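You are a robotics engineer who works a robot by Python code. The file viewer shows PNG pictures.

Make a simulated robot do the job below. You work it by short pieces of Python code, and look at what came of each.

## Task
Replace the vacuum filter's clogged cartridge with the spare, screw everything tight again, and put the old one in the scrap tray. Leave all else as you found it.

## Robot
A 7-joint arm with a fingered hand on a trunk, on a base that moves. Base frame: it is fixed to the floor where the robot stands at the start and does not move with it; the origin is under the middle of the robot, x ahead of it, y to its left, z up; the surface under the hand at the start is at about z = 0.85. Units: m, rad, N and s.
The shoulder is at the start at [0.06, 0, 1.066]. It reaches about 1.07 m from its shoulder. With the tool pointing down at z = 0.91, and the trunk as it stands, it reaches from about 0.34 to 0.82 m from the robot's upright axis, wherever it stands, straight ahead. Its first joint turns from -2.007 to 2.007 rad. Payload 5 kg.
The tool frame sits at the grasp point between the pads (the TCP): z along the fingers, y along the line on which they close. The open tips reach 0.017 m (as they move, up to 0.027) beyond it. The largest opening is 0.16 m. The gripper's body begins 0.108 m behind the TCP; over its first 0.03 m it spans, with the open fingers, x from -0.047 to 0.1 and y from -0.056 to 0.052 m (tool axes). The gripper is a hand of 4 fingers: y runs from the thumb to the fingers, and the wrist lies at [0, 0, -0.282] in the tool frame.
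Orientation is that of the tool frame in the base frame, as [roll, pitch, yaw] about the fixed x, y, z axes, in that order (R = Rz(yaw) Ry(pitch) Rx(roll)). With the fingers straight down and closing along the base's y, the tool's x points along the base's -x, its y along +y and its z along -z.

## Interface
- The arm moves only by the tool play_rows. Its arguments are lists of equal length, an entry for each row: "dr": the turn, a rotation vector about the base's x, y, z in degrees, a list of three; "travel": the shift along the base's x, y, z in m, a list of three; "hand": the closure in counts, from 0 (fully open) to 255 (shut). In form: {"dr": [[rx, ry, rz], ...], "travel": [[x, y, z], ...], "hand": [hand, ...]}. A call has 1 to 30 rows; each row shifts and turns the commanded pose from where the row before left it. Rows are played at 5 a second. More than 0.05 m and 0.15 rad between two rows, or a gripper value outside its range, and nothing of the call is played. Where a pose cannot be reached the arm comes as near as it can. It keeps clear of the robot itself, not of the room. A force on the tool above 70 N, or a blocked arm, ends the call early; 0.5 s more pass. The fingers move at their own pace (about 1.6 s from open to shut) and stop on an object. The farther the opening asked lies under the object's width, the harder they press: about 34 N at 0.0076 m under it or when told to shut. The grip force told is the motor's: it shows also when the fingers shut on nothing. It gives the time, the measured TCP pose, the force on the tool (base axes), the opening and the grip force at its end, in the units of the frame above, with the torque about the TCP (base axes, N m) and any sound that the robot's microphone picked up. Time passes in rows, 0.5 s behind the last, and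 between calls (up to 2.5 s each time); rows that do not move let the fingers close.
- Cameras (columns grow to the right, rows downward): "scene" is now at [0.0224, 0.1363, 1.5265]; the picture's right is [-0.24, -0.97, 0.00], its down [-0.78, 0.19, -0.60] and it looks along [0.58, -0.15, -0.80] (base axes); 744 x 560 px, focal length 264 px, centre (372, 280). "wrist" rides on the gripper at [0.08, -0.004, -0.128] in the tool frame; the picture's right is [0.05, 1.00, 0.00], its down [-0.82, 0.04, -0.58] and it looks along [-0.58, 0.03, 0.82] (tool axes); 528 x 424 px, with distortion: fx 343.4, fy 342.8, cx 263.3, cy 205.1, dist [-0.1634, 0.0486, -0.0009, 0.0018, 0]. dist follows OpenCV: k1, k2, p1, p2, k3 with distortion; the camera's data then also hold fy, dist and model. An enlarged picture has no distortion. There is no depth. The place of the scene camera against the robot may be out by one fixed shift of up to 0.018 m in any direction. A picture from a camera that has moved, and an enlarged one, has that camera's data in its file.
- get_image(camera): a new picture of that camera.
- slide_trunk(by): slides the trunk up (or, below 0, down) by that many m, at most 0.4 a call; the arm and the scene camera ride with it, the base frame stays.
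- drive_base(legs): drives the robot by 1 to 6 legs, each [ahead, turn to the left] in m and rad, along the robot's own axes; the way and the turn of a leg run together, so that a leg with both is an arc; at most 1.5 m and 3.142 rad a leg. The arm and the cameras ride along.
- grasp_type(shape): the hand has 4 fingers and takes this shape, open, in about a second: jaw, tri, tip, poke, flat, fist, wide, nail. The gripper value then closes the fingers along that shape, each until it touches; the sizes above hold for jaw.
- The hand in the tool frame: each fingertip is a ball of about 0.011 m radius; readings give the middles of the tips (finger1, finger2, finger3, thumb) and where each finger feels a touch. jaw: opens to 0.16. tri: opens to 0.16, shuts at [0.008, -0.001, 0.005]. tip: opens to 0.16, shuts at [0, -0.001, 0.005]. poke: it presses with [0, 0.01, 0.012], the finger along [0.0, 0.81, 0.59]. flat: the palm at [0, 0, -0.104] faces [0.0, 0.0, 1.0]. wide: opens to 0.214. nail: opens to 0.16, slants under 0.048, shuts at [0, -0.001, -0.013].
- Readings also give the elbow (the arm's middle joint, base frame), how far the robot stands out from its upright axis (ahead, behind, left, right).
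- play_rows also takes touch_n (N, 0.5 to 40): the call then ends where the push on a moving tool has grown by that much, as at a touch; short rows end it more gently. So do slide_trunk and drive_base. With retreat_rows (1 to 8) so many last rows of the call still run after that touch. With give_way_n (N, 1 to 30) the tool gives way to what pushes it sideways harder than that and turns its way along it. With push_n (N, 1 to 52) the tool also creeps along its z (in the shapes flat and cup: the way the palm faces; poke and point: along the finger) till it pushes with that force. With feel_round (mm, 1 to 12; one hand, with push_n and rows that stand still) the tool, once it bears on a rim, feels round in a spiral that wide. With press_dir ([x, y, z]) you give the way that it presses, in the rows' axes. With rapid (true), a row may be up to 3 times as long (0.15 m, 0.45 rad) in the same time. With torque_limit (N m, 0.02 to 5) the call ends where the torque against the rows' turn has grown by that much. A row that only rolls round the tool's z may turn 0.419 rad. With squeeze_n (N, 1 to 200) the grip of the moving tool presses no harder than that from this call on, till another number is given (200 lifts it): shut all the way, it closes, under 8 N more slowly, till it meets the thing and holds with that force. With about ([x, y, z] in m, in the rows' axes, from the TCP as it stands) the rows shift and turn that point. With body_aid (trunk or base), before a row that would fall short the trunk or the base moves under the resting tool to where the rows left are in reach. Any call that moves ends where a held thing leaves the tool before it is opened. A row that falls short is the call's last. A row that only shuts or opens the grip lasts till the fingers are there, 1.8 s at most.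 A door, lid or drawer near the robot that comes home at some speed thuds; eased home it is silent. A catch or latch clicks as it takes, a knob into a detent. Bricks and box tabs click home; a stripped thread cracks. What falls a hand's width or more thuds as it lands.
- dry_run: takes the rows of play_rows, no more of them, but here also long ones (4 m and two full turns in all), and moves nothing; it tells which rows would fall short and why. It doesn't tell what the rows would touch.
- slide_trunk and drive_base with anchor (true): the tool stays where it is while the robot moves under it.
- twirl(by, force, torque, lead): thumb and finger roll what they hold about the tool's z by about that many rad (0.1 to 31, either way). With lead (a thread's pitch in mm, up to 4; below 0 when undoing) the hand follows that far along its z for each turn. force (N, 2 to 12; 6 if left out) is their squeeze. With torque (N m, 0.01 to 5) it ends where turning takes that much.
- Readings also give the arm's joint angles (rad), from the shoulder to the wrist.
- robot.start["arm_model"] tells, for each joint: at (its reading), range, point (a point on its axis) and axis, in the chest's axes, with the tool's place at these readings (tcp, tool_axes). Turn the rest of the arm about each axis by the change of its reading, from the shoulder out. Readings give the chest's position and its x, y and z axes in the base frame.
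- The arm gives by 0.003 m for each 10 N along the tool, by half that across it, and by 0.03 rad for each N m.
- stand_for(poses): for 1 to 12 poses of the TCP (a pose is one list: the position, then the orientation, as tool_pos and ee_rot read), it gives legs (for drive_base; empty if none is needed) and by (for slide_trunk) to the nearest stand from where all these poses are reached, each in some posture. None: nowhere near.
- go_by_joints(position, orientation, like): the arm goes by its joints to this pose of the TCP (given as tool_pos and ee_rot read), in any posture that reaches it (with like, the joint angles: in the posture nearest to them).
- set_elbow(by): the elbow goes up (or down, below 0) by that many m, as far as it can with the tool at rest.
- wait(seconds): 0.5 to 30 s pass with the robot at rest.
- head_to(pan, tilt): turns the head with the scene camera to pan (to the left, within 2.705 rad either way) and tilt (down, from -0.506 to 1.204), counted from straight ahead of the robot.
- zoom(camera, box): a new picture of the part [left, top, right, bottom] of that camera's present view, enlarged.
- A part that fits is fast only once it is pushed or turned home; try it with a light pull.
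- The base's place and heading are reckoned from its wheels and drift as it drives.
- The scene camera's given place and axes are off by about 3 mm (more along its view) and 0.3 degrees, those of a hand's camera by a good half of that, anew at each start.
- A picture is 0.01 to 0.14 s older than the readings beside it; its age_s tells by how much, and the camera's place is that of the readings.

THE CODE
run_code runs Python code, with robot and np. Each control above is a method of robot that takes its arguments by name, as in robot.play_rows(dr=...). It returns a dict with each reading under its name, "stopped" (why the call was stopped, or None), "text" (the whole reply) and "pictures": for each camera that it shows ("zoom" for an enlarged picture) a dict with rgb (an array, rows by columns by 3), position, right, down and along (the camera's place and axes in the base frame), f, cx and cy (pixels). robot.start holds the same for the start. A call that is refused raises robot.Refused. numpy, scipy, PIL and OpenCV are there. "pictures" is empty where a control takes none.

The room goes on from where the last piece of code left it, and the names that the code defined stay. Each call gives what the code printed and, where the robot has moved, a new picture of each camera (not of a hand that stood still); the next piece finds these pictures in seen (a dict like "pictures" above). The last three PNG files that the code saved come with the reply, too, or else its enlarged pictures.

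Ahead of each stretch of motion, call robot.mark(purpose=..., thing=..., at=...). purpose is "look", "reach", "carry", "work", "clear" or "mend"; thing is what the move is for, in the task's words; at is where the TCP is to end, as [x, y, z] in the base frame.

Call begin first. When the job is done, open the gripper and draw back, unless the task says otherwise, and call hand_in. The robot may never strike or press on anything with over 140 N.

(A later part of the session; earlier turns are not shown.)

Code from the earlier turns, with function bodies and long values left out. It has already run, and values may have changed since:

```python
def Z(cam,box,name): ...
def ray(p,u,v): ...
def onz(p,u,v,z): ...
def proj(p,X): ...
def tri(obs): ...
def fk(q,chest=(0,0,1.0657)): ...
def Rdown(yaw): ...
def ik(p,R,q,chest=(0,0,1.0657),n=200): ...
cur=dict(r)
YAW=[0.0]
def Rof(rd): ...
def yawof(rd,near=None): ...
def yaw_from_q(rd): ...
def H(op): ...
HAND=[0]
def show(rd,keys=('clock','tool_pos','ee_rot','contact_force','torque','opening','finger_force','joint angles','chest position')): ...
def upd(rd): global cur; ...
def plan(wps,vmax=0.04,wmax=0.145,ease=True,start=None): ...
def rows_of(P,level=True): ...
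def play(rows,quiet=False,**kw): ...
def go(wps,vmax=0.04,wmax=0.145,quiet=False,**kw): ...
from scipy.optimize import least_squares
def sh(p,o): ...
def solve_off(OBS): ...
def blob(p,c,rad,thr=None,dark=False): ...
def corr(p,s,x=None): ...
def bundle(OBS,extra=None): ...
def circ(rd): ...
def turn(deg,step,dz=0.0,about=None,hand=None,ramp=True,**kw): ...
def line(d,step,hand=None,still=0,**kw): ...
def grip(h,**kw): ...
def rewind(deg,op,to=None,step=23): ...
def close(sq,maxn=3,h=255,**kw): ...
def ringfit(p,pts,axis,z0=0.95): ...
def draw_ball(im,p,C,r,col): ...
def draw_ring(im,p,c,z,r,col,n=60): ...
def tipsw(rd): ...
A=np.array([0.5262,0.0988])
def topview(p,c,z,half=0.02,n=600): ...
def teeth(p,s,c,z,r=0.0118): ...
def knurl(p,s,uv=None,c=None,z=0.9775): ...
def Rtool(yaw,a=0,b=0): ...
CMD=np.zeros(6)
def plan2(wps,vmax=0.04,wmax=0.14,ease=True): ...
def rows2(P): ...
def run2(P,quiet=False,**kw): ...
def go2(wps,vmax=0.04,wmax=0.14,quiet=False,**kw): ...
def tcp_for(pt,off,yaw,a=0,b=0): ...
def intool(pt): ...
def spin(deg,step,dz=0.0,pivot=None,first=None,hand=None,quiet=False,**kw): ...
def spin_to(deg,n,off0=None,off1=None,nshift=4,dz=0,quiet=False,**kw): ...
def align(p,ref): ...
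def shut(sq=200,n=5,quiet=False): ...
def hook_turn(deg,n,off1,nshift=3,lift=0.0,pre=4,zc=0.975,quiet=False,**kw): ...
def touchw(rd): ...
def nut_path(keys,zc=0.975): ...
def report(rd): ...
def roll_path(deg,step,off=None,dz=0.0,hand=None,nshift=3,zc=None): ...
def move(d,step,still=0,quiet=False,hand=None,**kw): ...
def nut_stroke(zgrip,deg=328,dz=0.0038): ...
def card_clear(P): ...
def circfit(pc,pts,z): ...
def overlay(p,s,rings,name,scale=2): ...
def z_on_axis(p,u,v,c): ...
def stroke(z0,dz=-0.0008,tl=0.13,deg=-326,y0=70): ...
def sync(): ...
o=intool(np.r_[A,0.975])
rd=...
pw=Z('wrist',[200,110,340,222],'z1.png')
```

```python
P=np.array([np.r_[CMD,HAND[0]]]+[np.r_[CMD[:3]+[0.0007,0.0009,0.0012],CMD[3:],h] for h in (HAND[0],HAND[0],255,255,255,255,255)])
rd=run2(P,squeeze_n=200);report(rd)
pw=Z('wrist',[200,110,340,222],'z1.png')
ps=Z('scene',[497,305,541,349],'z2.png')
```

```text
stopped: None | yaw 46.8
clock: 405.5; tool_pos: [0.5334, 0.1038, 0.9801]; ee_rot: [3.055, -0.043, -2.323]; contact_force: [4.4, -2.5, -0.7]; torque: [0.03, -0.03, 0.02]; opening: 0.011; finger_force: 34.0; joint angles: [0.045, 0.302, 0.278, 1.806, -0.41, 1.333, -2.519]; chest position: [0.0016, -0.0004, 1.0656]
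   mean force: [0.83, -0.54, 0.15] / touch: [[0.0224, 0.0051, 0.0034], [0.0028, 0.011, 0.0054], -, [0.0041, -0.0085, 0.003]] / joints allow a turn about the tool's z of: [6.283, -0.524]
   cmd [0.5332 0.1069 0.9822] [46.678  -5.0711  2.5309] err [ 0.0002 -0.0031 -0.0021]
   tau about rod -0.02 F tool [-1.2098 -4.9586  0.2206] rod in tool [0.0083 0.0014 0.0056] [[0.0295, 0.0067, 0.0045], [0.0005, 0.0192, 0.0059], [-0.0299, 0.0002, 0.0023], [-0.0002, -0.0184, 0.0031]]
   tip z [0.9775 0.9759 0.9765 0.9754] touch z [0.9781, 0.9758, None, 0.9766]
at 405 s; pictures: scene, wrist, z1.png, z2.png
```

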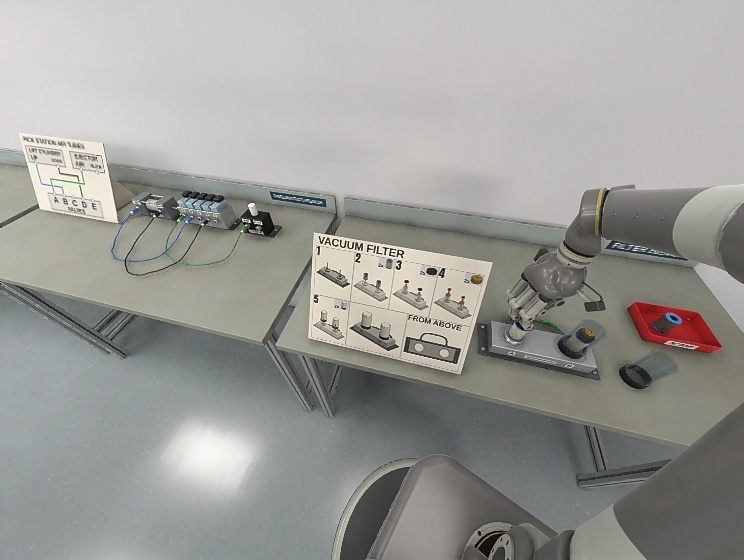

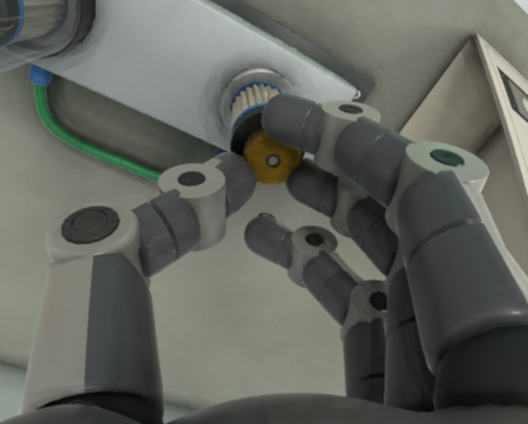

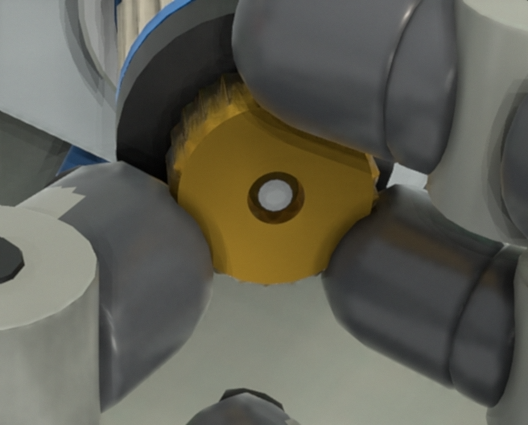

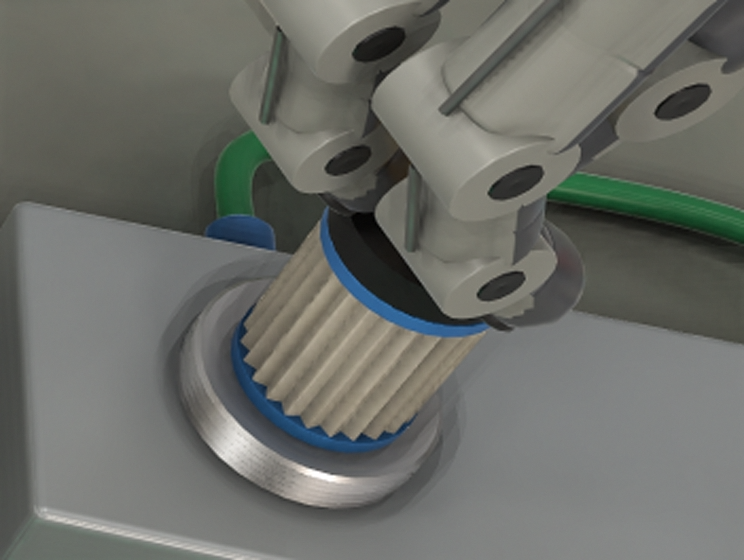

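```python
robot.mark(purpose='work',thing='brass nut of filter A',at=[0.535,0.099,0.980])
print(Rtool(*CMD[3:]).T@(np.r_[A,0.975]-CMD[:3]))
rd=run2(nut_path([(5,-15,-5,2,0.015,0.0005,0.9812),(2,-15,-5,2,0.015,0.0005,0.9812)]));report(rd)
pw=Z('wrist',[200,110,340,222],'z1.png')
ps=Z('scene',[497,305,541,349],'z2.png')
```

```text
[ 0.0103 -0.0011  0.0076]
stopped: None | yaw 32.2
clock: 407.2; tool_pos: [0.5395, 0.1012, 0.9807]; ee_rot: [3.062, -0.045, -2.578]; contact_force: [3.0, -7.3, 2.5]; torque: [-0.12, 0.14, 0.03]; opening: 0.0027; finger_force: 34.0; joint angles: [0.03, 0.302, 0.241, 1.801, -0.382, 1.316, -2.29]; chest position: [-0.0007, -0.0001, 1.0652]
   mean force: [2.46, -7.85, 1.35] / touch: [[0.0236, -0.0007, 0.0057], [0.0054, 0.0132, 0.0065], -, [0.0044, -0.0032, 0.0025]] / joints allow a turn about the tool's z of: [6.283, -0.873]
   cmd [0.5398 0.1059 0.9812] [31.678 -5.     2.   ] err [-0.0003 -0.0047 -0.0005]
   tau about rod -0.074 F tool [ 1.4749 -7.5554 -3.0465] rod in tool [0.0123 0.0046 0.0066] [[0.03, -0.0065, 0.0009], [-0.0002, 0.0187, 0.0067], [-0.0306, -0.0087, -0.0011], [-0.0001, -0.0107, 0.0014]]
   tip z [0.9806 0.9755 0.9797 0.9785] touch z [0.976, 0.9755, None, 0.9782]
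at 407 s; pictures: scene, wrist, z1.png, z2.png
```

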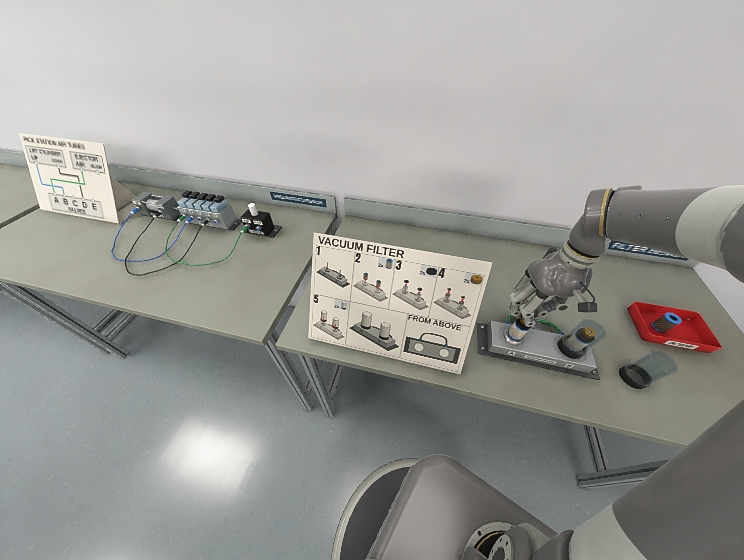

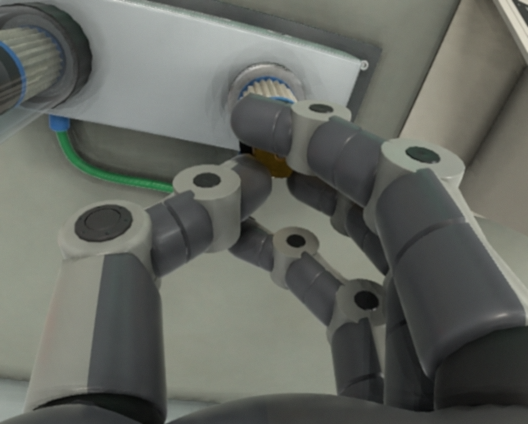

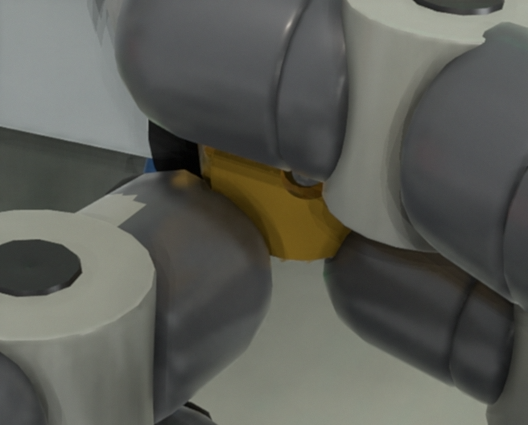

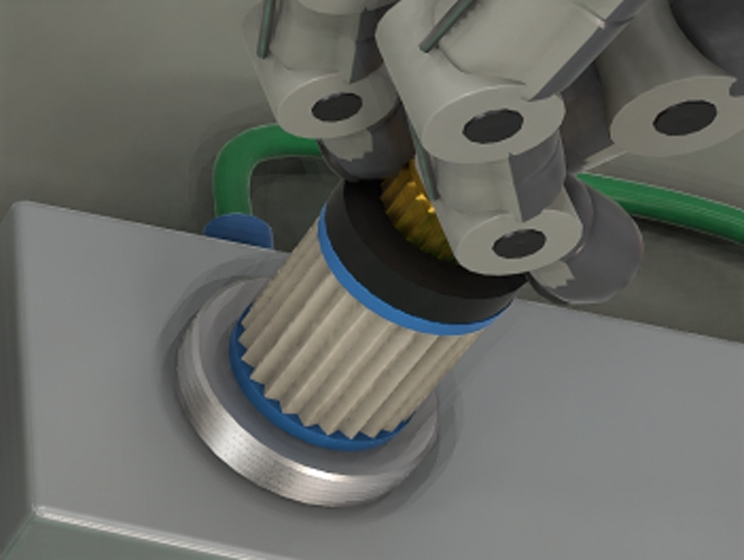

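```python
robot.mark(purpose='mend',thing='brass nut of filter A',at=[float(A[0]),float(A[1]),0.981])
rd=grip(H(0.038),quiet=True);sync()
rd=run2(nut_path([(5,68-np.degrees(CMD[3]),0,0,0.0,-0.0005,0.981)]));report(rd)
pw=Z('wrist',[200,130,340,242],'z1.png')
```

```text
stopped: None | yaw 67.8
clock: 411.3; tool_pos: [0.5238, 0.1036, 0.9788]; ee_rot: [3.128, 0.007, -1.958]; contact_force: [0.3, 0.7, 0.6]; torque: [-0.02, 0.0, -0.02]; opening: 0.0376; finger_force: 0.1; joint angles: [0.084, 0.225, 0.333, 1.911, -0.4, 1.203, -2.806]; chest position: [0.0012, 0.0001, 1.0662]
   joints allow a turn about the tool's z of: [5.934, -0.175]
   cmd [0.5257 0.099  0.981 ] [68.  0.  0.] err [-0.0019  0.0046 -0.0022]
   tau about rod -0.023 F tool [-0.7656 -0.0054 -0.5948] rod in tool [ 0.0036 -0.0041  0.0037] [[0.0305, 0.03, 0.0049], [-0.0001, 0.0297, 0.0058], [-0.0302, 0.029, 0.0063], [0.0003, -0.0308, 0.0042]]
   tip z [0.9741 0.9734 0.9731 0.9742] touch z []
at 411 s; pictures: scene, wrist, z1.png
```

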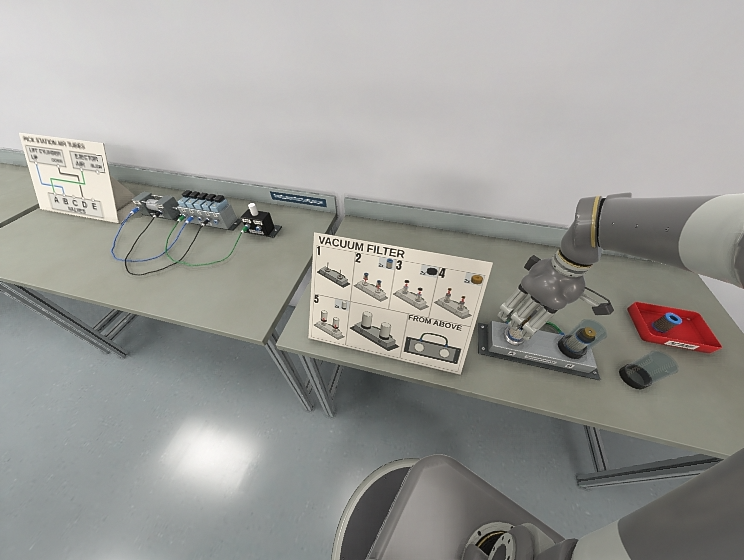

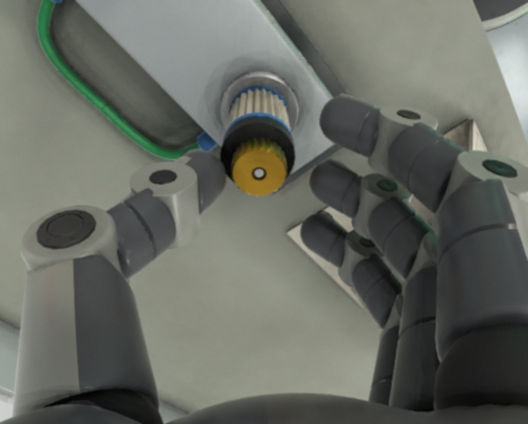

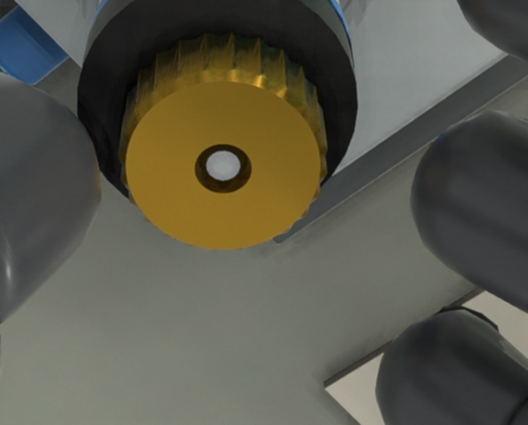

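```python
sync();HAND[0]=H(0.034)
rd=run2(nut_path([(2,2,0,0,0.0,-0.0005,0.9812)]),quiet=True);report(rd);print(rd['tool_pos'],CMD[:3])
rd=shut(200,n=4,quiet=True);report(rd);print(rd['tool_pos'])
pw0=Z('wrist',[200,130,340,242],'z0.png')
robot.mark(purpose='work',thing='brass nut of filter A',at=[float(A[0]),float(A[1]),0.981])
if abs(intool(np.r_[A,0.975])[0])<0.003:
    rd=run2(roll_path(-110,6,off=[0,0.002],hand=255),torque_limit=0.13);report(rd)
pw=Z('wrist',[200,130,340,242],'z1.png')
ps=Z('scene',[497,305,541,349],'z2.png')
```

```text
tau about rod -0.021 F tool [ 0.0551 -1.2959  0.4095] rod in tool [ 0.0009 -0.0026  0.0075] [[0.0293, 0.0268, 0.0063], [0.0001, 0.0267, 0.0058], [-0.0304, 0.0269, 0.0065], [-0.0001, -0.0289, 0.004]]
   tip z [0.9758 0.9765 0.976  0.9787] touch z []
[0.524, 0.1005, 0.9825] [0.5257 0.099  0.9812]
   tau about rod 0.002 F tool [ 0.3309  1.4739 -0.3132] rod in tool [ 0.0008 -0.003   0.0075] [[0.0299, 0.0066, 0.0056], [0.0005, 0.0196, 0.0066], [-0.03, 0.0083, 0.0055], [-0.0002, -0.0256, 0.0042]]
   tip z [0.9767 0.9757 0.9771 0.9785] touch z [None, 0.9759, None, None]
[0.5236, 0.1006, 0.9825]
stopped: stopped in row 6: the torque grew by the amount asked; the commanded pose is now the measured one | yaw 42.9
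clock: 416.4; tool_pos: [0.5283, 0.0949, 0.9857]; ee_rot: [-3.123, 0.003, -2.393]; contact_force: [1.3, -0.5, 2.7]; torque: [-0.09, -0.09, 0.02]; opening: 0.0038; finger_force: 34.1; joint angles: [0.037, 0.211, 0.278, 1.908, -0.415, 1.199, -2.368]; chest position: [0.001, 0.0, 1.066]
   touch: [-, [-0.0004, 0.0163, 0.0092], -, [0.0001, -0.0076, 0.0122]] / joints allow a turn about the tool's z of: [5.585, -0.698] / stopped in row 6: the torque grew by the amount asked; the commanded pose is now the measured one
   cmd [0.5276 0.0973 0.9812] [42.8839  0.      0.    ] err [ 0.0007 -0.0024  0.0045]
   tau about rod 0.024 F tool [-0.6202 -1.3011 -2.6744] rod in tool [-0.0011  0.0045  0.0106] [[0.0303, -0.0122, -0.0013], [-0.0003, 0.0223, 0.0087], [-0.0297, -0.0084, -0.0004], [-0.0006, -0.0062, -0.0014]]
   tip z [0.9871 0.9766 0.9863 0.9872] touch z [None, 0.9762, None, 0.9736]
at 416 s; pictures: scene, wrist, z0.png, z1.png, z2.png
```

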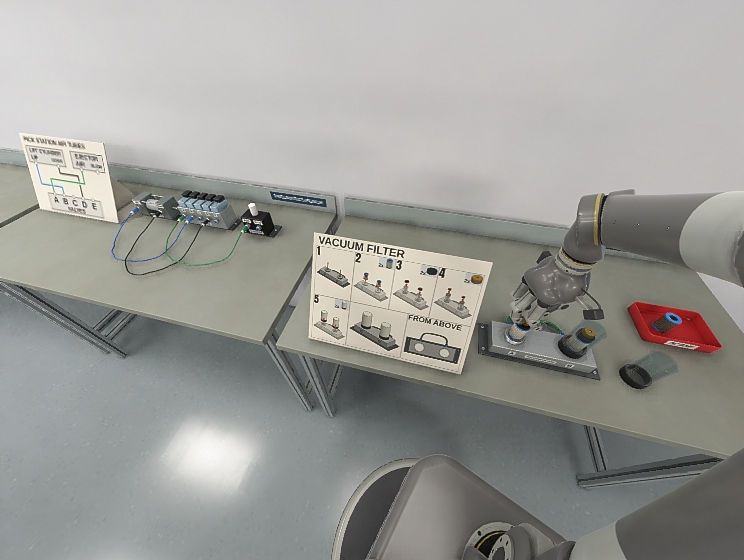

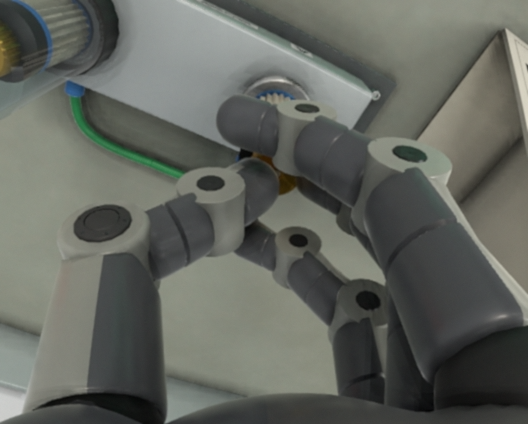

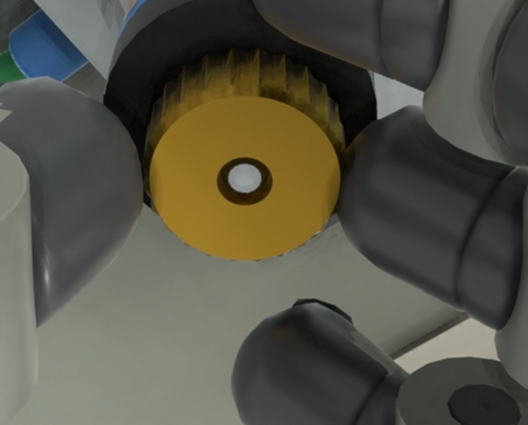

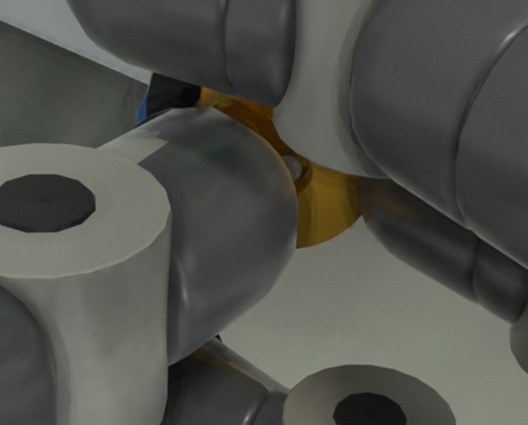

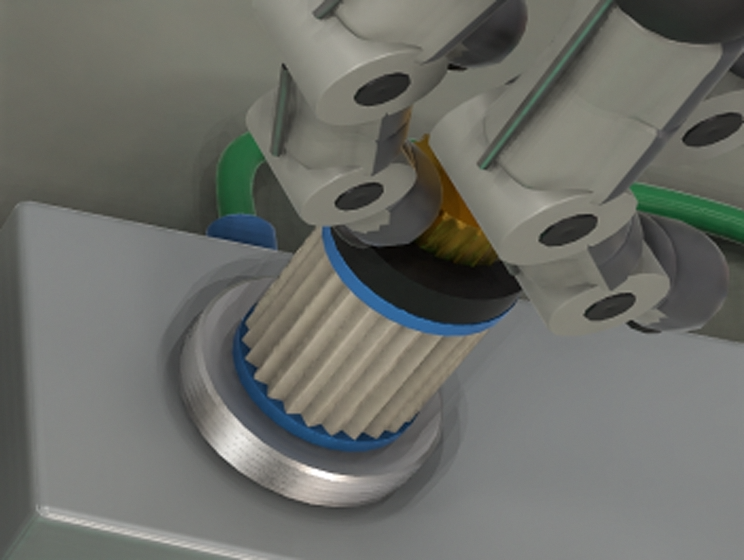

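```python
robot.mark(purpose='mend',thing='brass nut of filter A',at=[0.533,0.106,0.980])
sync()
rd=grip(H(0.034),quiet=True)
TG=(0.0098,-0.001,0.980)
rd=run2(nut_path([(3,46-np.degrees(CMD[3]),-5,2.8,*TG)]));report(rd)
def resid():
    t=tcp_for(np.r_[A,0.975],[TG[0],TG[1],intool(np.r_[A,0.975])[2]],np.degrees(YAW[0]),-5,2.5);t[2]=TG[2]
    return t-np.array(cur['tool_pos'])
print(resid())
pw=Z('wrist',[220,120,308,191],'z1.png')
```

```text
stopped: None | yaw 45.9
clock: 418.7; tool_pos: [0.535, 0.1082, 0.9801]; ee_rot: [3.046, -0.051, -2.338]; contact_force: [1.1, -0.8, 0.5]; torque: [0.0, -0.02, 0.0]; opening: 0.0325; finger_force: 0.1; joint angles: [0.049, 0.312, 0.29, 1.794, -0.421, 1.347, -2.499]; chest position: [0.0007, 0.0001, 1.0662]
   joints allow a turn about the tool's z of: [6.283, -0.524]
   cmd [0.5333 0.1063 0.98  ] [46.  -5.   2.8] err [0.0017 0.0019 0.0001]
   tau about rod -0.017 F tool [-0.1619 -1.2924 -0.6352] rod in tool [ 0.0126 -0.0007  0.0057] [[0.0301, 0.0272, 0.0073], [0.0004, 0.0274, 0.0051], [-0.0298, 0.0266, 0.0074], [0.0002, -0.0298, 0.0056]]
   tip z [0.977  0.9777 0.9738 0.9717] touch z []
[-0.0022 -0.0018 -0.0001]
at 419 s; pictures: scene, wrist, z1.png
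```

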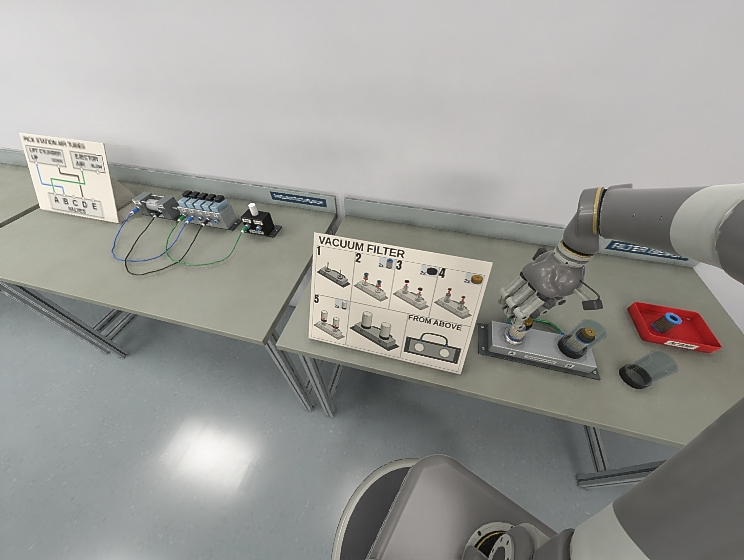

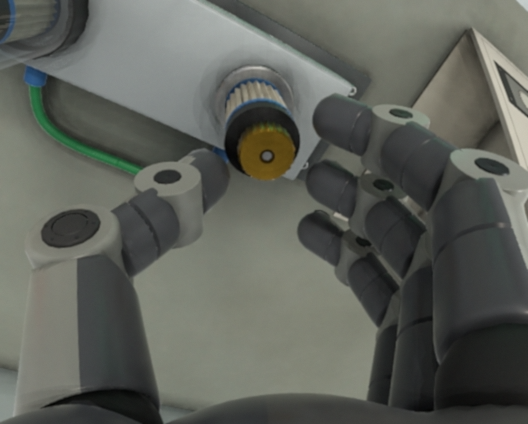

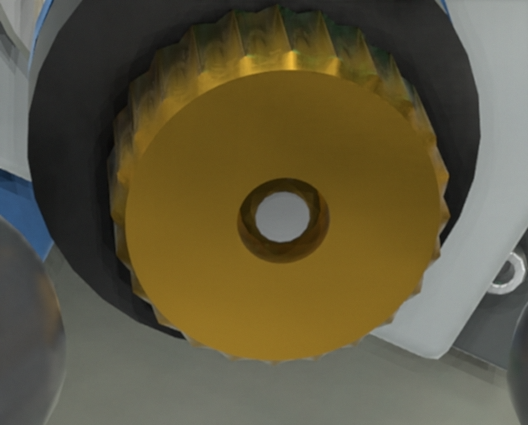

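```python
rd=move([-0.0016,-0.0014,0],0.0012,quiet=True);report(rd);print(rd['tool_pos'],resid())
pw=Z('wrist',[220,120,308,191],'z1.png')
```

```text
tau about rod -0.021 F tool [-0.2078 -1.3676  0.1629] rod in tool [ 0.0081 -0.0004  0.0037] [[0.0301, 0.0272, 0.0073], [0.0004, 0.0274, 0.0051], [-0.0298, 0.0266, 0.0074], [0.0002, -0.0298, 0.0056]]
   tip z [0.9751 0.9758 0.9719 0.97  ] touch z []
[0.5319, 0.1048, 0.9783] [0.0007 0.0016 0.0017]
at 420 s; pictures: scene, wrist, z1.png
```

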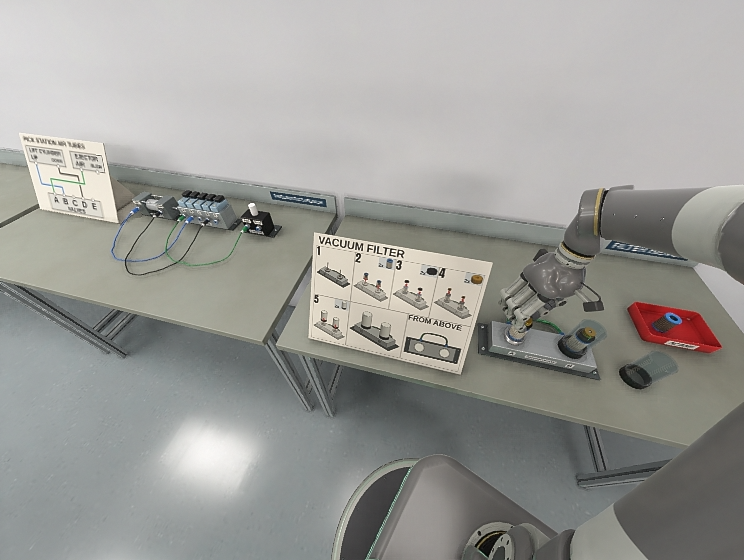

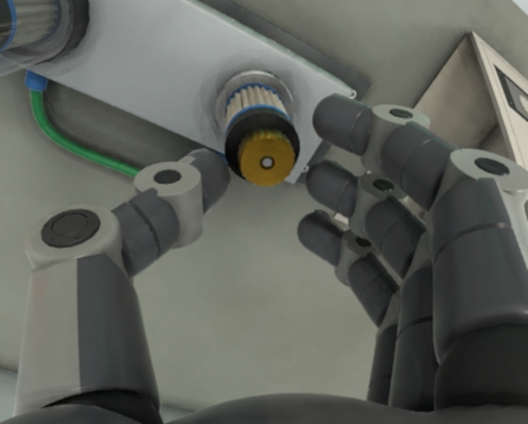

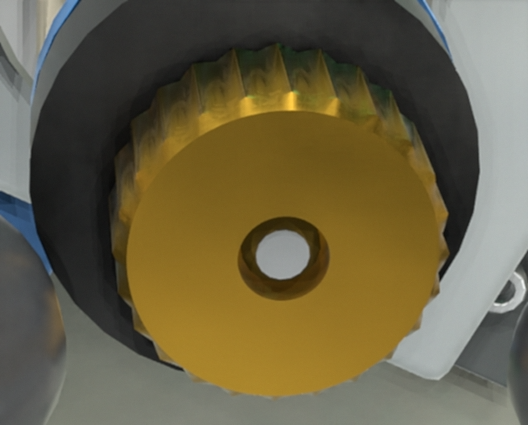

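```python
def fit3(rd):
    T=np.array(rd['fingertips'])[[0,1,3],:2]
    s=least_squares(lambda z:np.linalg.norm(T-z[:2],axis=1)-z[2],[0.01,0,0.021],x_scale=0.001).x
    v=T-s[:2]
    return s,np.degrees(np.arctan2(v[0,1],v[0,0])),np.degrees(np.arctan2(-v[2,0],-v[2,1]))
rd=move([0.0014,-0.0007,0.001],0.003,quiet=True)
c0=CMD.copy();xt=Rdown(CMD[3])@np.array([1.,0,0])
P=np.array([np.r_[c0,HAND[0]]]+[np.r_[c0[:3]-xt*s,c0[3:],255] for s in (0,0,0,0,0.001,0.003,0.004)])
rd=run2(P,squeeze_n=200);report(rd);print(fit3(rd))
pw=Z('wrist',[200,110,340,222],'z1.png')
ps=Z('scene',[497,305,541,349],'z2.png')
```

```text
stopped: None | yaw 45.6
clock: 422.2; tool_pos: [0.5353, 0.1039, 0.9804]; ee_rot: [3.048, -0.051, -2.343]; contact_force: [0.5, -5.6, 0.4]; torque: [0.03, -0.01, -0.02]; opening: 0.0082; finger_force: 33.9; joint angles: [0.051, 0.314, 0.288, 1.792, -0.421, 1.346, -2.501]; chest position: [0.0013, -0.0003, 1.0662]
   touch: [[0.023, 0.0057, 0.0045], [0.0053, 0.0123, 0.006], -, [0.0054, -0.0076, 0.0029]] / joints allow a turn about the tool's z of: [6.283, -0.524]
   cmd [0.5359 0.1071 0.981 ] [46.  -5.   2.8] err [-0.0006 -0.0032 -0.0006]
   tau about rod -0.074 F tool [ 3.6785 -4.2268 -0.6105] rod in tool [0.0097 0.0024 0.0062] [[0.0302, 0.0084, 0.0053], [0.0005, 0.0182, 0.0062], [-0.0295, -0.0061, -0.0012], [0.0002, -0.0144, 0.0024]]
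   tip z [0.9775 0.976  0.9795 0.9767] touch z [0.9776, 0.9759, None, 0.9771]
(array([0.0116, 0.0018, 0.0198]), np.float64(19.500930645437045), np.float64(35.03126268230115))
at 422 s; pictures: scene, wrist, z1.png, z2.png
```

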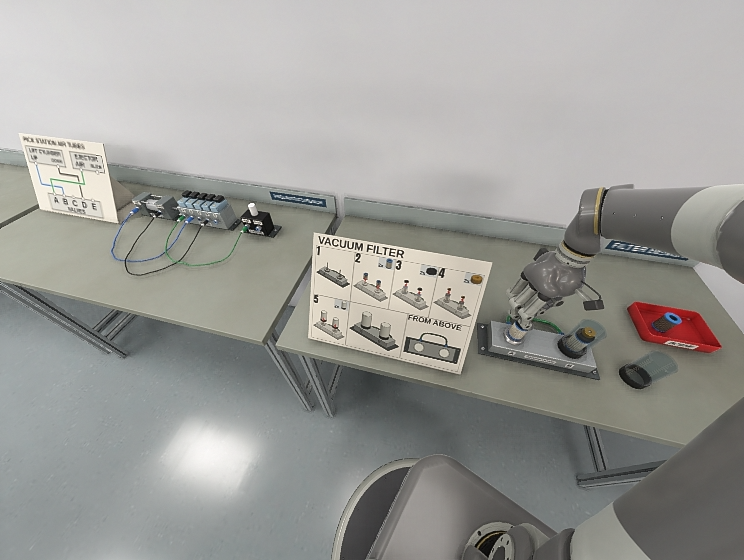

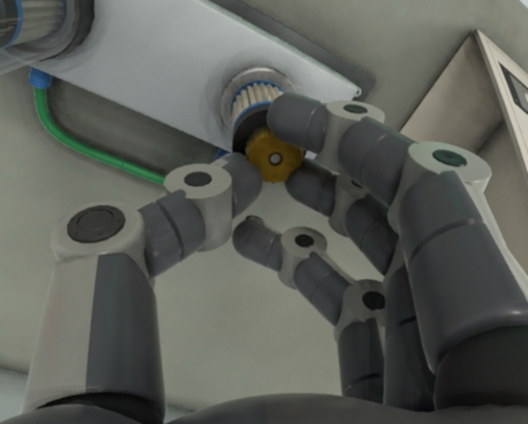

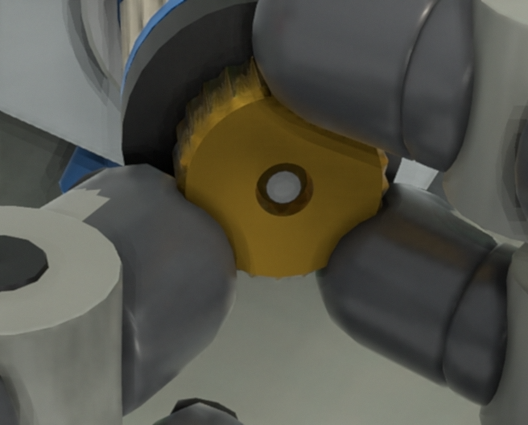

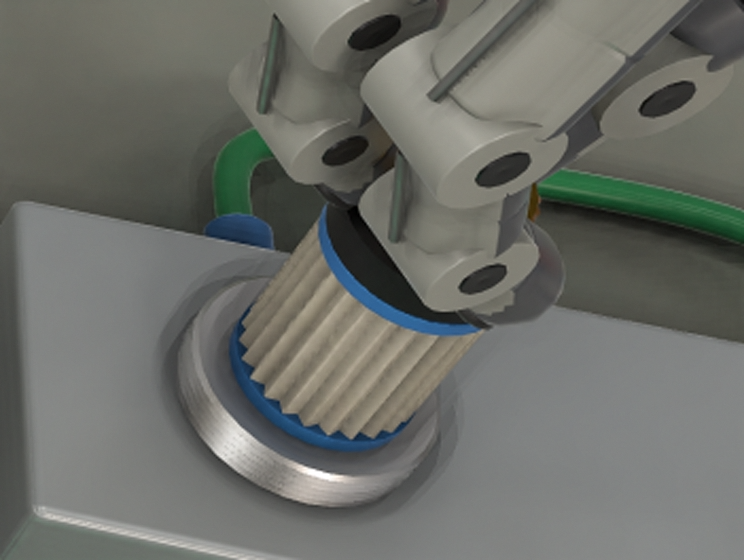

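```python
robot.mark(purpose='work',thing='brass nut of filter A',at=[0.537,0.100,0.980])
def tauF(rd):
    F=np.array(rd['contact_force']);rr_=np.r_[A,0]-np.r_[rd['tool_pos'][:2],0]
    return rd['torque'][2]-np.cross(rr_,F)[2],Rof(rd).T@F
def tighten(nit,b=1.0,goal=0.45):
    rd=cur
    for i in range(nit):
        tau,F=tauF(rd);o=Rtool(*CMD[3:]).T@(np.r_[A,0.975]-CMD[:3])
        dy=float(np.clip((goal+0.03-tau)/0.018,3,9));tn=max(tau,0)+0.012*dy
        ox=o[0]+np.clip((min(10+68*tn,44)-F[0])/1750,-0.003,0.008)
        z=CMD[2]+np.clip((-7-F[2])/3300,-0.003,0.002)
        rd=run2(nut_path([(3,-dy,-5,b,ox,o[1],z)]),quiet=True)
        tau,F=tauF(rd);s,ph,th=fit3(rd)
        print(i,'yaw',round(np.degrees(YAW[0]),1),'tau',round(tau,3),'F',F.round(1),'fit',s,round(ph),round(th),'tipz',np.array(tipsw(rd))[[0,1,3],2],'touchz',[None if t is None else round(float(t[2]),4) for t in touchw(rd)],rd['stopped'],[l for l in rd['text'].split('\n') if 'sound' in l])
        if rd['stopped'] or tau>=goal or s[0]>0.0138 or ph<7 or np.degrees(YAW[0])<-38:break
    return rd
rd=tighten(3)
pw=Z('wrist',[200,110,340,222],'z1.png')
ps=Z('scene',[497,305,541,349],'z2.png')
```

```text
0 yaw 37.0 tau 0.219 F [23.1 -4.9 -3. ] fit [0.0108 0.0018 0.0194] 15 33 tipz [0.9738 0.9733 0.9741] touchz [0.9755, 0.972, None, 0.974] None []
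1 yaw 28.4 tau 0.229 F [37.4 -3.5 -5.1] fit [0.0111 0.0025 0.0189] 13 32 tipz [0.9749 0.9743 0.9756] touchz [0.9757, 0.9716, None, 0.9744] None []
2 yaw 19.3 tau 0.342 F [30.9 -7.3 -6.8] fit [0.0111 0.0025 0.0189] 13 32 tipz [0.9758 0.9752 0.9764] touchz [0.977, 0.9735, None, 0.9719] None []
at 425 s; pictures: scene, wrist, z1.png, z2.png
```

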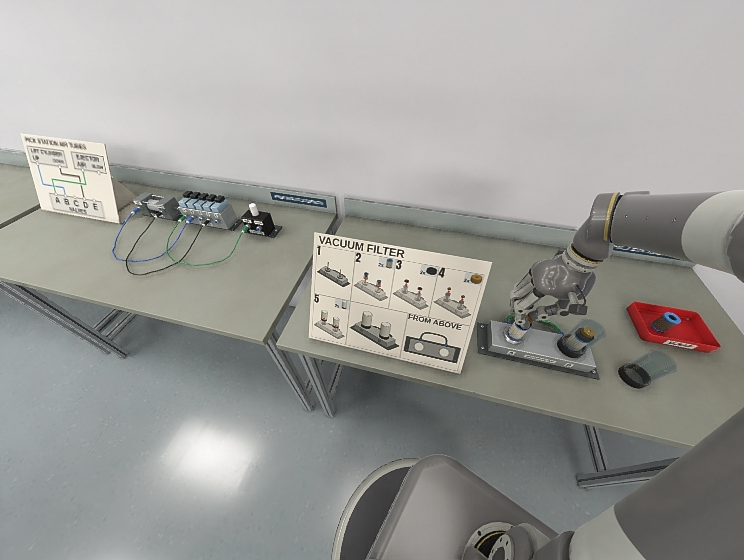

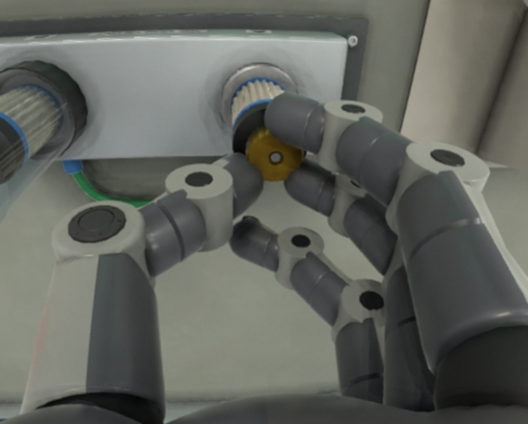

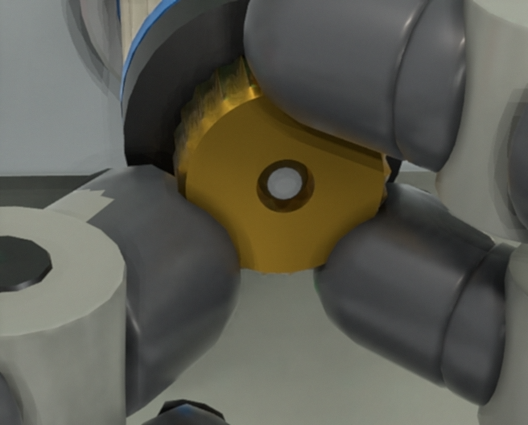

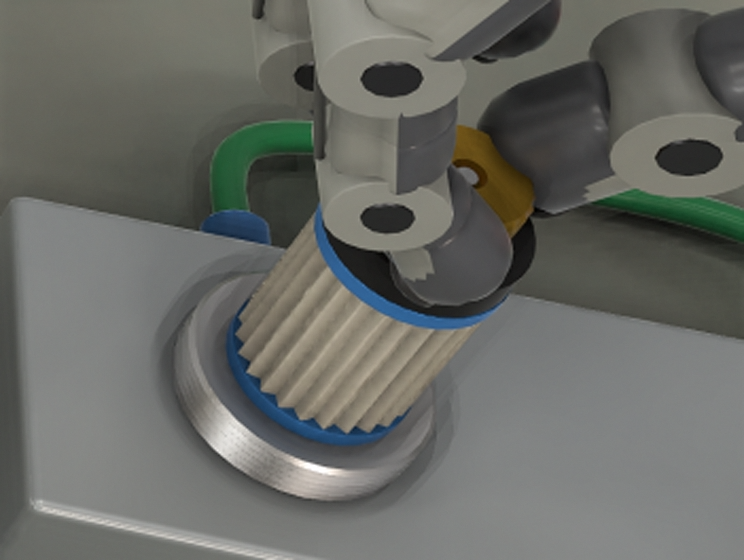

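```python
rd=tighten(3,goal=0.46)
pw=Z('wrist',[200,110,340,222],'z1.png')
ps=Z('scene',[497,305,541,349],'z2.png')
```

```text
0 yaw 11.8 tau 0.628 F [43.6 -8.5 -7.9] fit [0.0114 0.0009 0.0201] 20 38 tipz [0.9748 0.9742 0.975 ] touchz [0.9753, 0.9712, None, 0.9658] None []
at 426 s; pictures: scene, wrist, z1.png, z2.png
```

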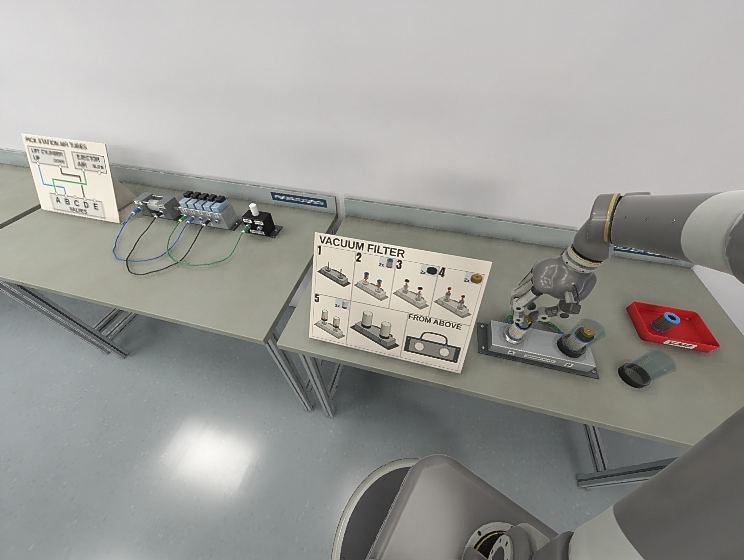

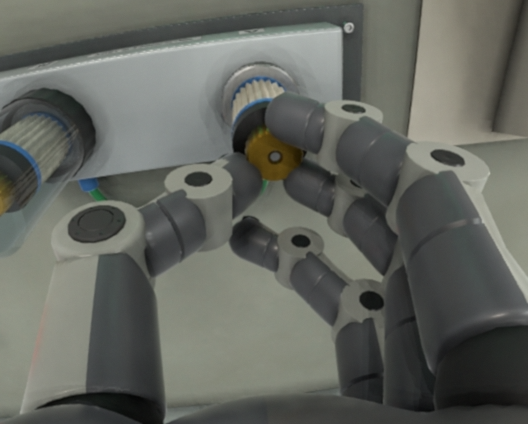

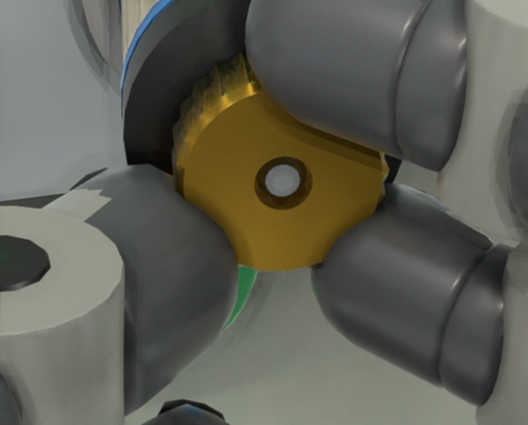

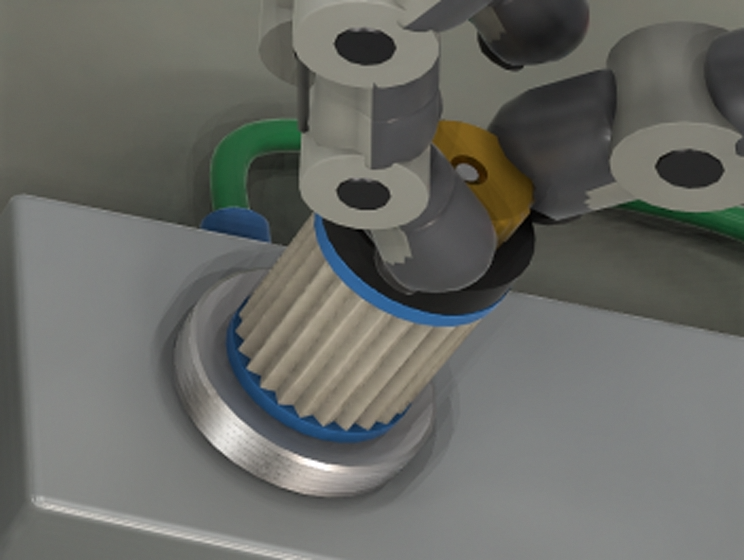

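```python
def tau_fit(rd,o=(0.0112,0.0018,0.005)):
    r=Rof(rd)@np.array(o);return rd['torque'][2]-np.cross(r,rd['contact_force'])[2]
print(tau_fit(cur),cur['text'])
pwA=pw
o=Rtool(*CMD[3:]).T@(np.r_[A,0.975]-CMD[:3]);print(o,CMD[2])
rd=run2(nut_path([(3,-4,-3.5,1,o[0],o[1]+0.002,CMD[2]+0.0025),(2,-4,-3.5,1,o[0],o[1]+0.002,CMD[2]+0.0025)]));report(rd);print(fit3(rd),tau_fit(rd))
pw=Z('wrist',[200,110,340,222],'z1.png')
ps=Z('scene',[497,305,541,349],'z2.png')
```

```text
0.6589520288239035 clock: 426.1
tool_pos: [0.5394, 0.0989, 0.9786]
ee_rot: [3.054, -0.03, -2.935]
contact_force: [-40.6, -17.9, 8.4]
torque: [-0.09, -0.04, 0.86]
opening: 0.007
finger_force: 33.8
shape: jaw
fingertips: [[0.0303, 0.0078, 0.0054], [-0.0005, 0.0171, 0.0059], [-0.0302, -0.0071, -0.0008], [-0.001, -0.015, 0.0023]]
touch: [[0.0244, 0.0065, 0.0046], [0.0037, 0.0126, 0.0086], -, [0.0066, -0.0125, 0.012]]
joint angles: [0.019, 0.288, 0.204, 1.829, -0.318, 1.258, -1.963]
elbow: [0.2076, 0.0035, 1.4257]
joints allow a turn about the tool's z of: [6.283, -1.222]
trunk travel left (down, up): [-0.675, 0.315]
robot x, y, heading: [-0.0021, -0.0024, 0.003]
stands out: [0.608, 0.302, 0.345, 0.345]
chest position: [-0.0044, -0.0017, 1.0657]
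chest axes: [[1.0, 0.0017, 0.004], [-0.0018, 1.0, 0.0017], [-0.004, -0.0017, 1.0]]
head pan, tilt: [0.602, 0.848]
[0.0281 0.001  0.0028] 0.9772140270079145
stopped: None | yaw 6.9
clock: 427.1; tool_pos: [0.5389, 0.0975, 0.9808]; ee_rot: [3.07, -0.041, -3.019]; contact_force: [-39.1, -10.4, 4.7]; torque: [0.07, 0.17, 0.49]; opening: 0.0068; finger_force: 33.5; joint angles: [0.003, 0.284, 0.188, 1.829, -0.33, 1.264, -1.874]; chest position: [-0.0022, -0.0007, 1.0661]
   mean force: [-38.83, -11.07, 4.58] / touch: [[0.0237, 0.0062, 0.0038], [0.0036, 0.0115, 0.0098], -, [0.006, -0.009, 0.0049]] / joints allow a turn about the tool's z of: [6.283, -1.222]
   cmd [0.5545 0.099  0.9797] [ 6.7544 -3.5     1.    ] err [-0.0156 -0.0015  0.0011]
   tau about rod 0.307 F tool [40.2373 -5.308  -3.4418] rod in tool [0.0122 0.0024 0.0065] [[0.0297, 0.0076, 0.0047], [-0.0005, 0.0171, 0.0059], [-0.0302, -0.0071, -0.0008], [-0.001, -0.015, 0.0023]]
   tip z [0.9779 0.9761 0.9799 0.9774] touch z [0.9784, 0.972, None, 0.9755]
(array([0.011 , 0.0009, 0.0199]), np.float64(19.789276833582772), np.float64(37.07151976252798)) 0.3406038948039235
at 427 s; pictures: scene, wrist, z1.png, z2.png
```

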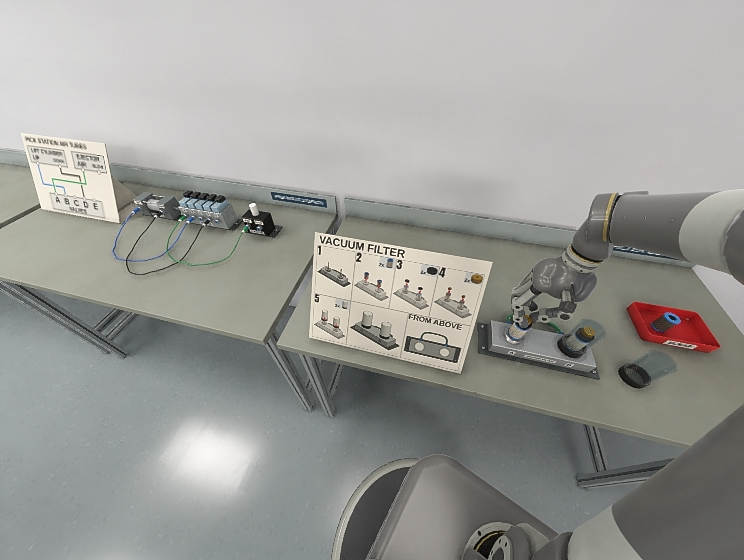

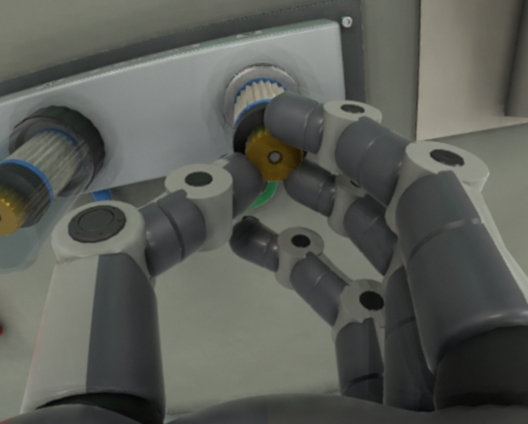

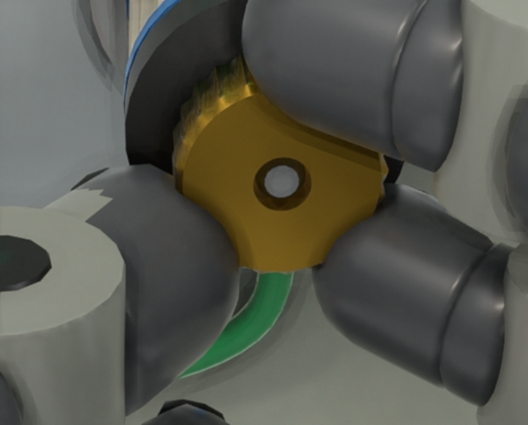

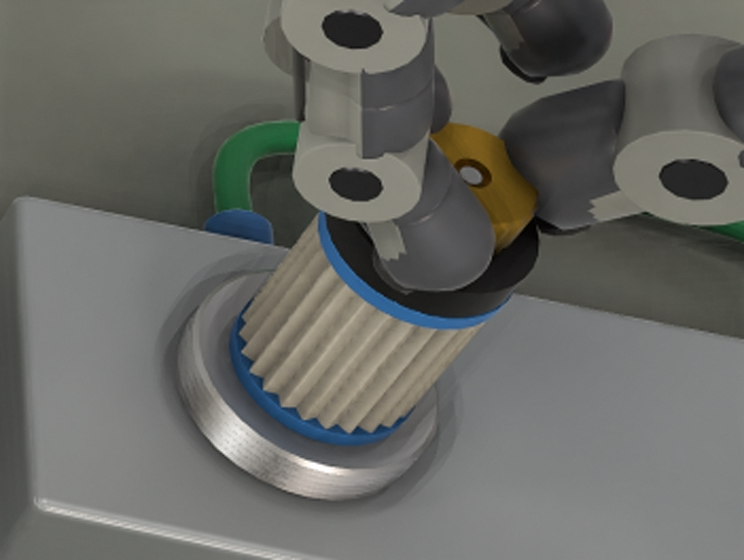

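```python
def tstep(dy,a,b,Fx,Fz,Fy=-4):
    tau,F=tauF(cur);o=Rtool(*CMD[3:]).T@(np.r_[A,0.975]-CMD[:3])
    ox=o[0]+np.clip((Fx-F[0])/2500,-0.003,0.004);oy=o[1]+np.clip((Fy-F[1])/3500,-0.001,0.001)
    z=CMD[2]+np.clip((Fz-F[2])/3300,-0.002,0.002)
    rd=run2(nut_path([(3,-dy,a,b,ox,oy,z)]),quiet=True)
    tau,F=tauF(rd);s,ph,th=fit3(rd)
    print('yaw',round(np.degrees(YAW[0]),1),'tau',round(tau,3),round(tau_fit(rd),3),'F',F.round(1),'fit',s,round(ph),round(th),'tipz',np.array(tipsw(rd))[[0,1,3],2],'touchz',[None if t is None else round(float(t[2]),4) for t in touchw(rd)],rd['stopped'],[l for l in rd['text'].split('\n') if 'sound' in l or 'heard' in l])
    return rd
rd=tstep(7,-4,1,41,-1)
pw=Z('wrist',[200,110,340,222],'z1.png')
ps=Z('scene',[497,305,541,349],'z2.png')
```

```text
yaw 0.3 tau 0.308 0.335 F [41.5 -4.8 -1.1] fit [0.0112 0.0015 0.0195] 18 36 tipz [0.9764 0.9747 0.9762] touchz [0.9769, 0.9727, None, 0.9753] None []
at 428 s; pictures: scene, wrist, z1.png, z2.png
```

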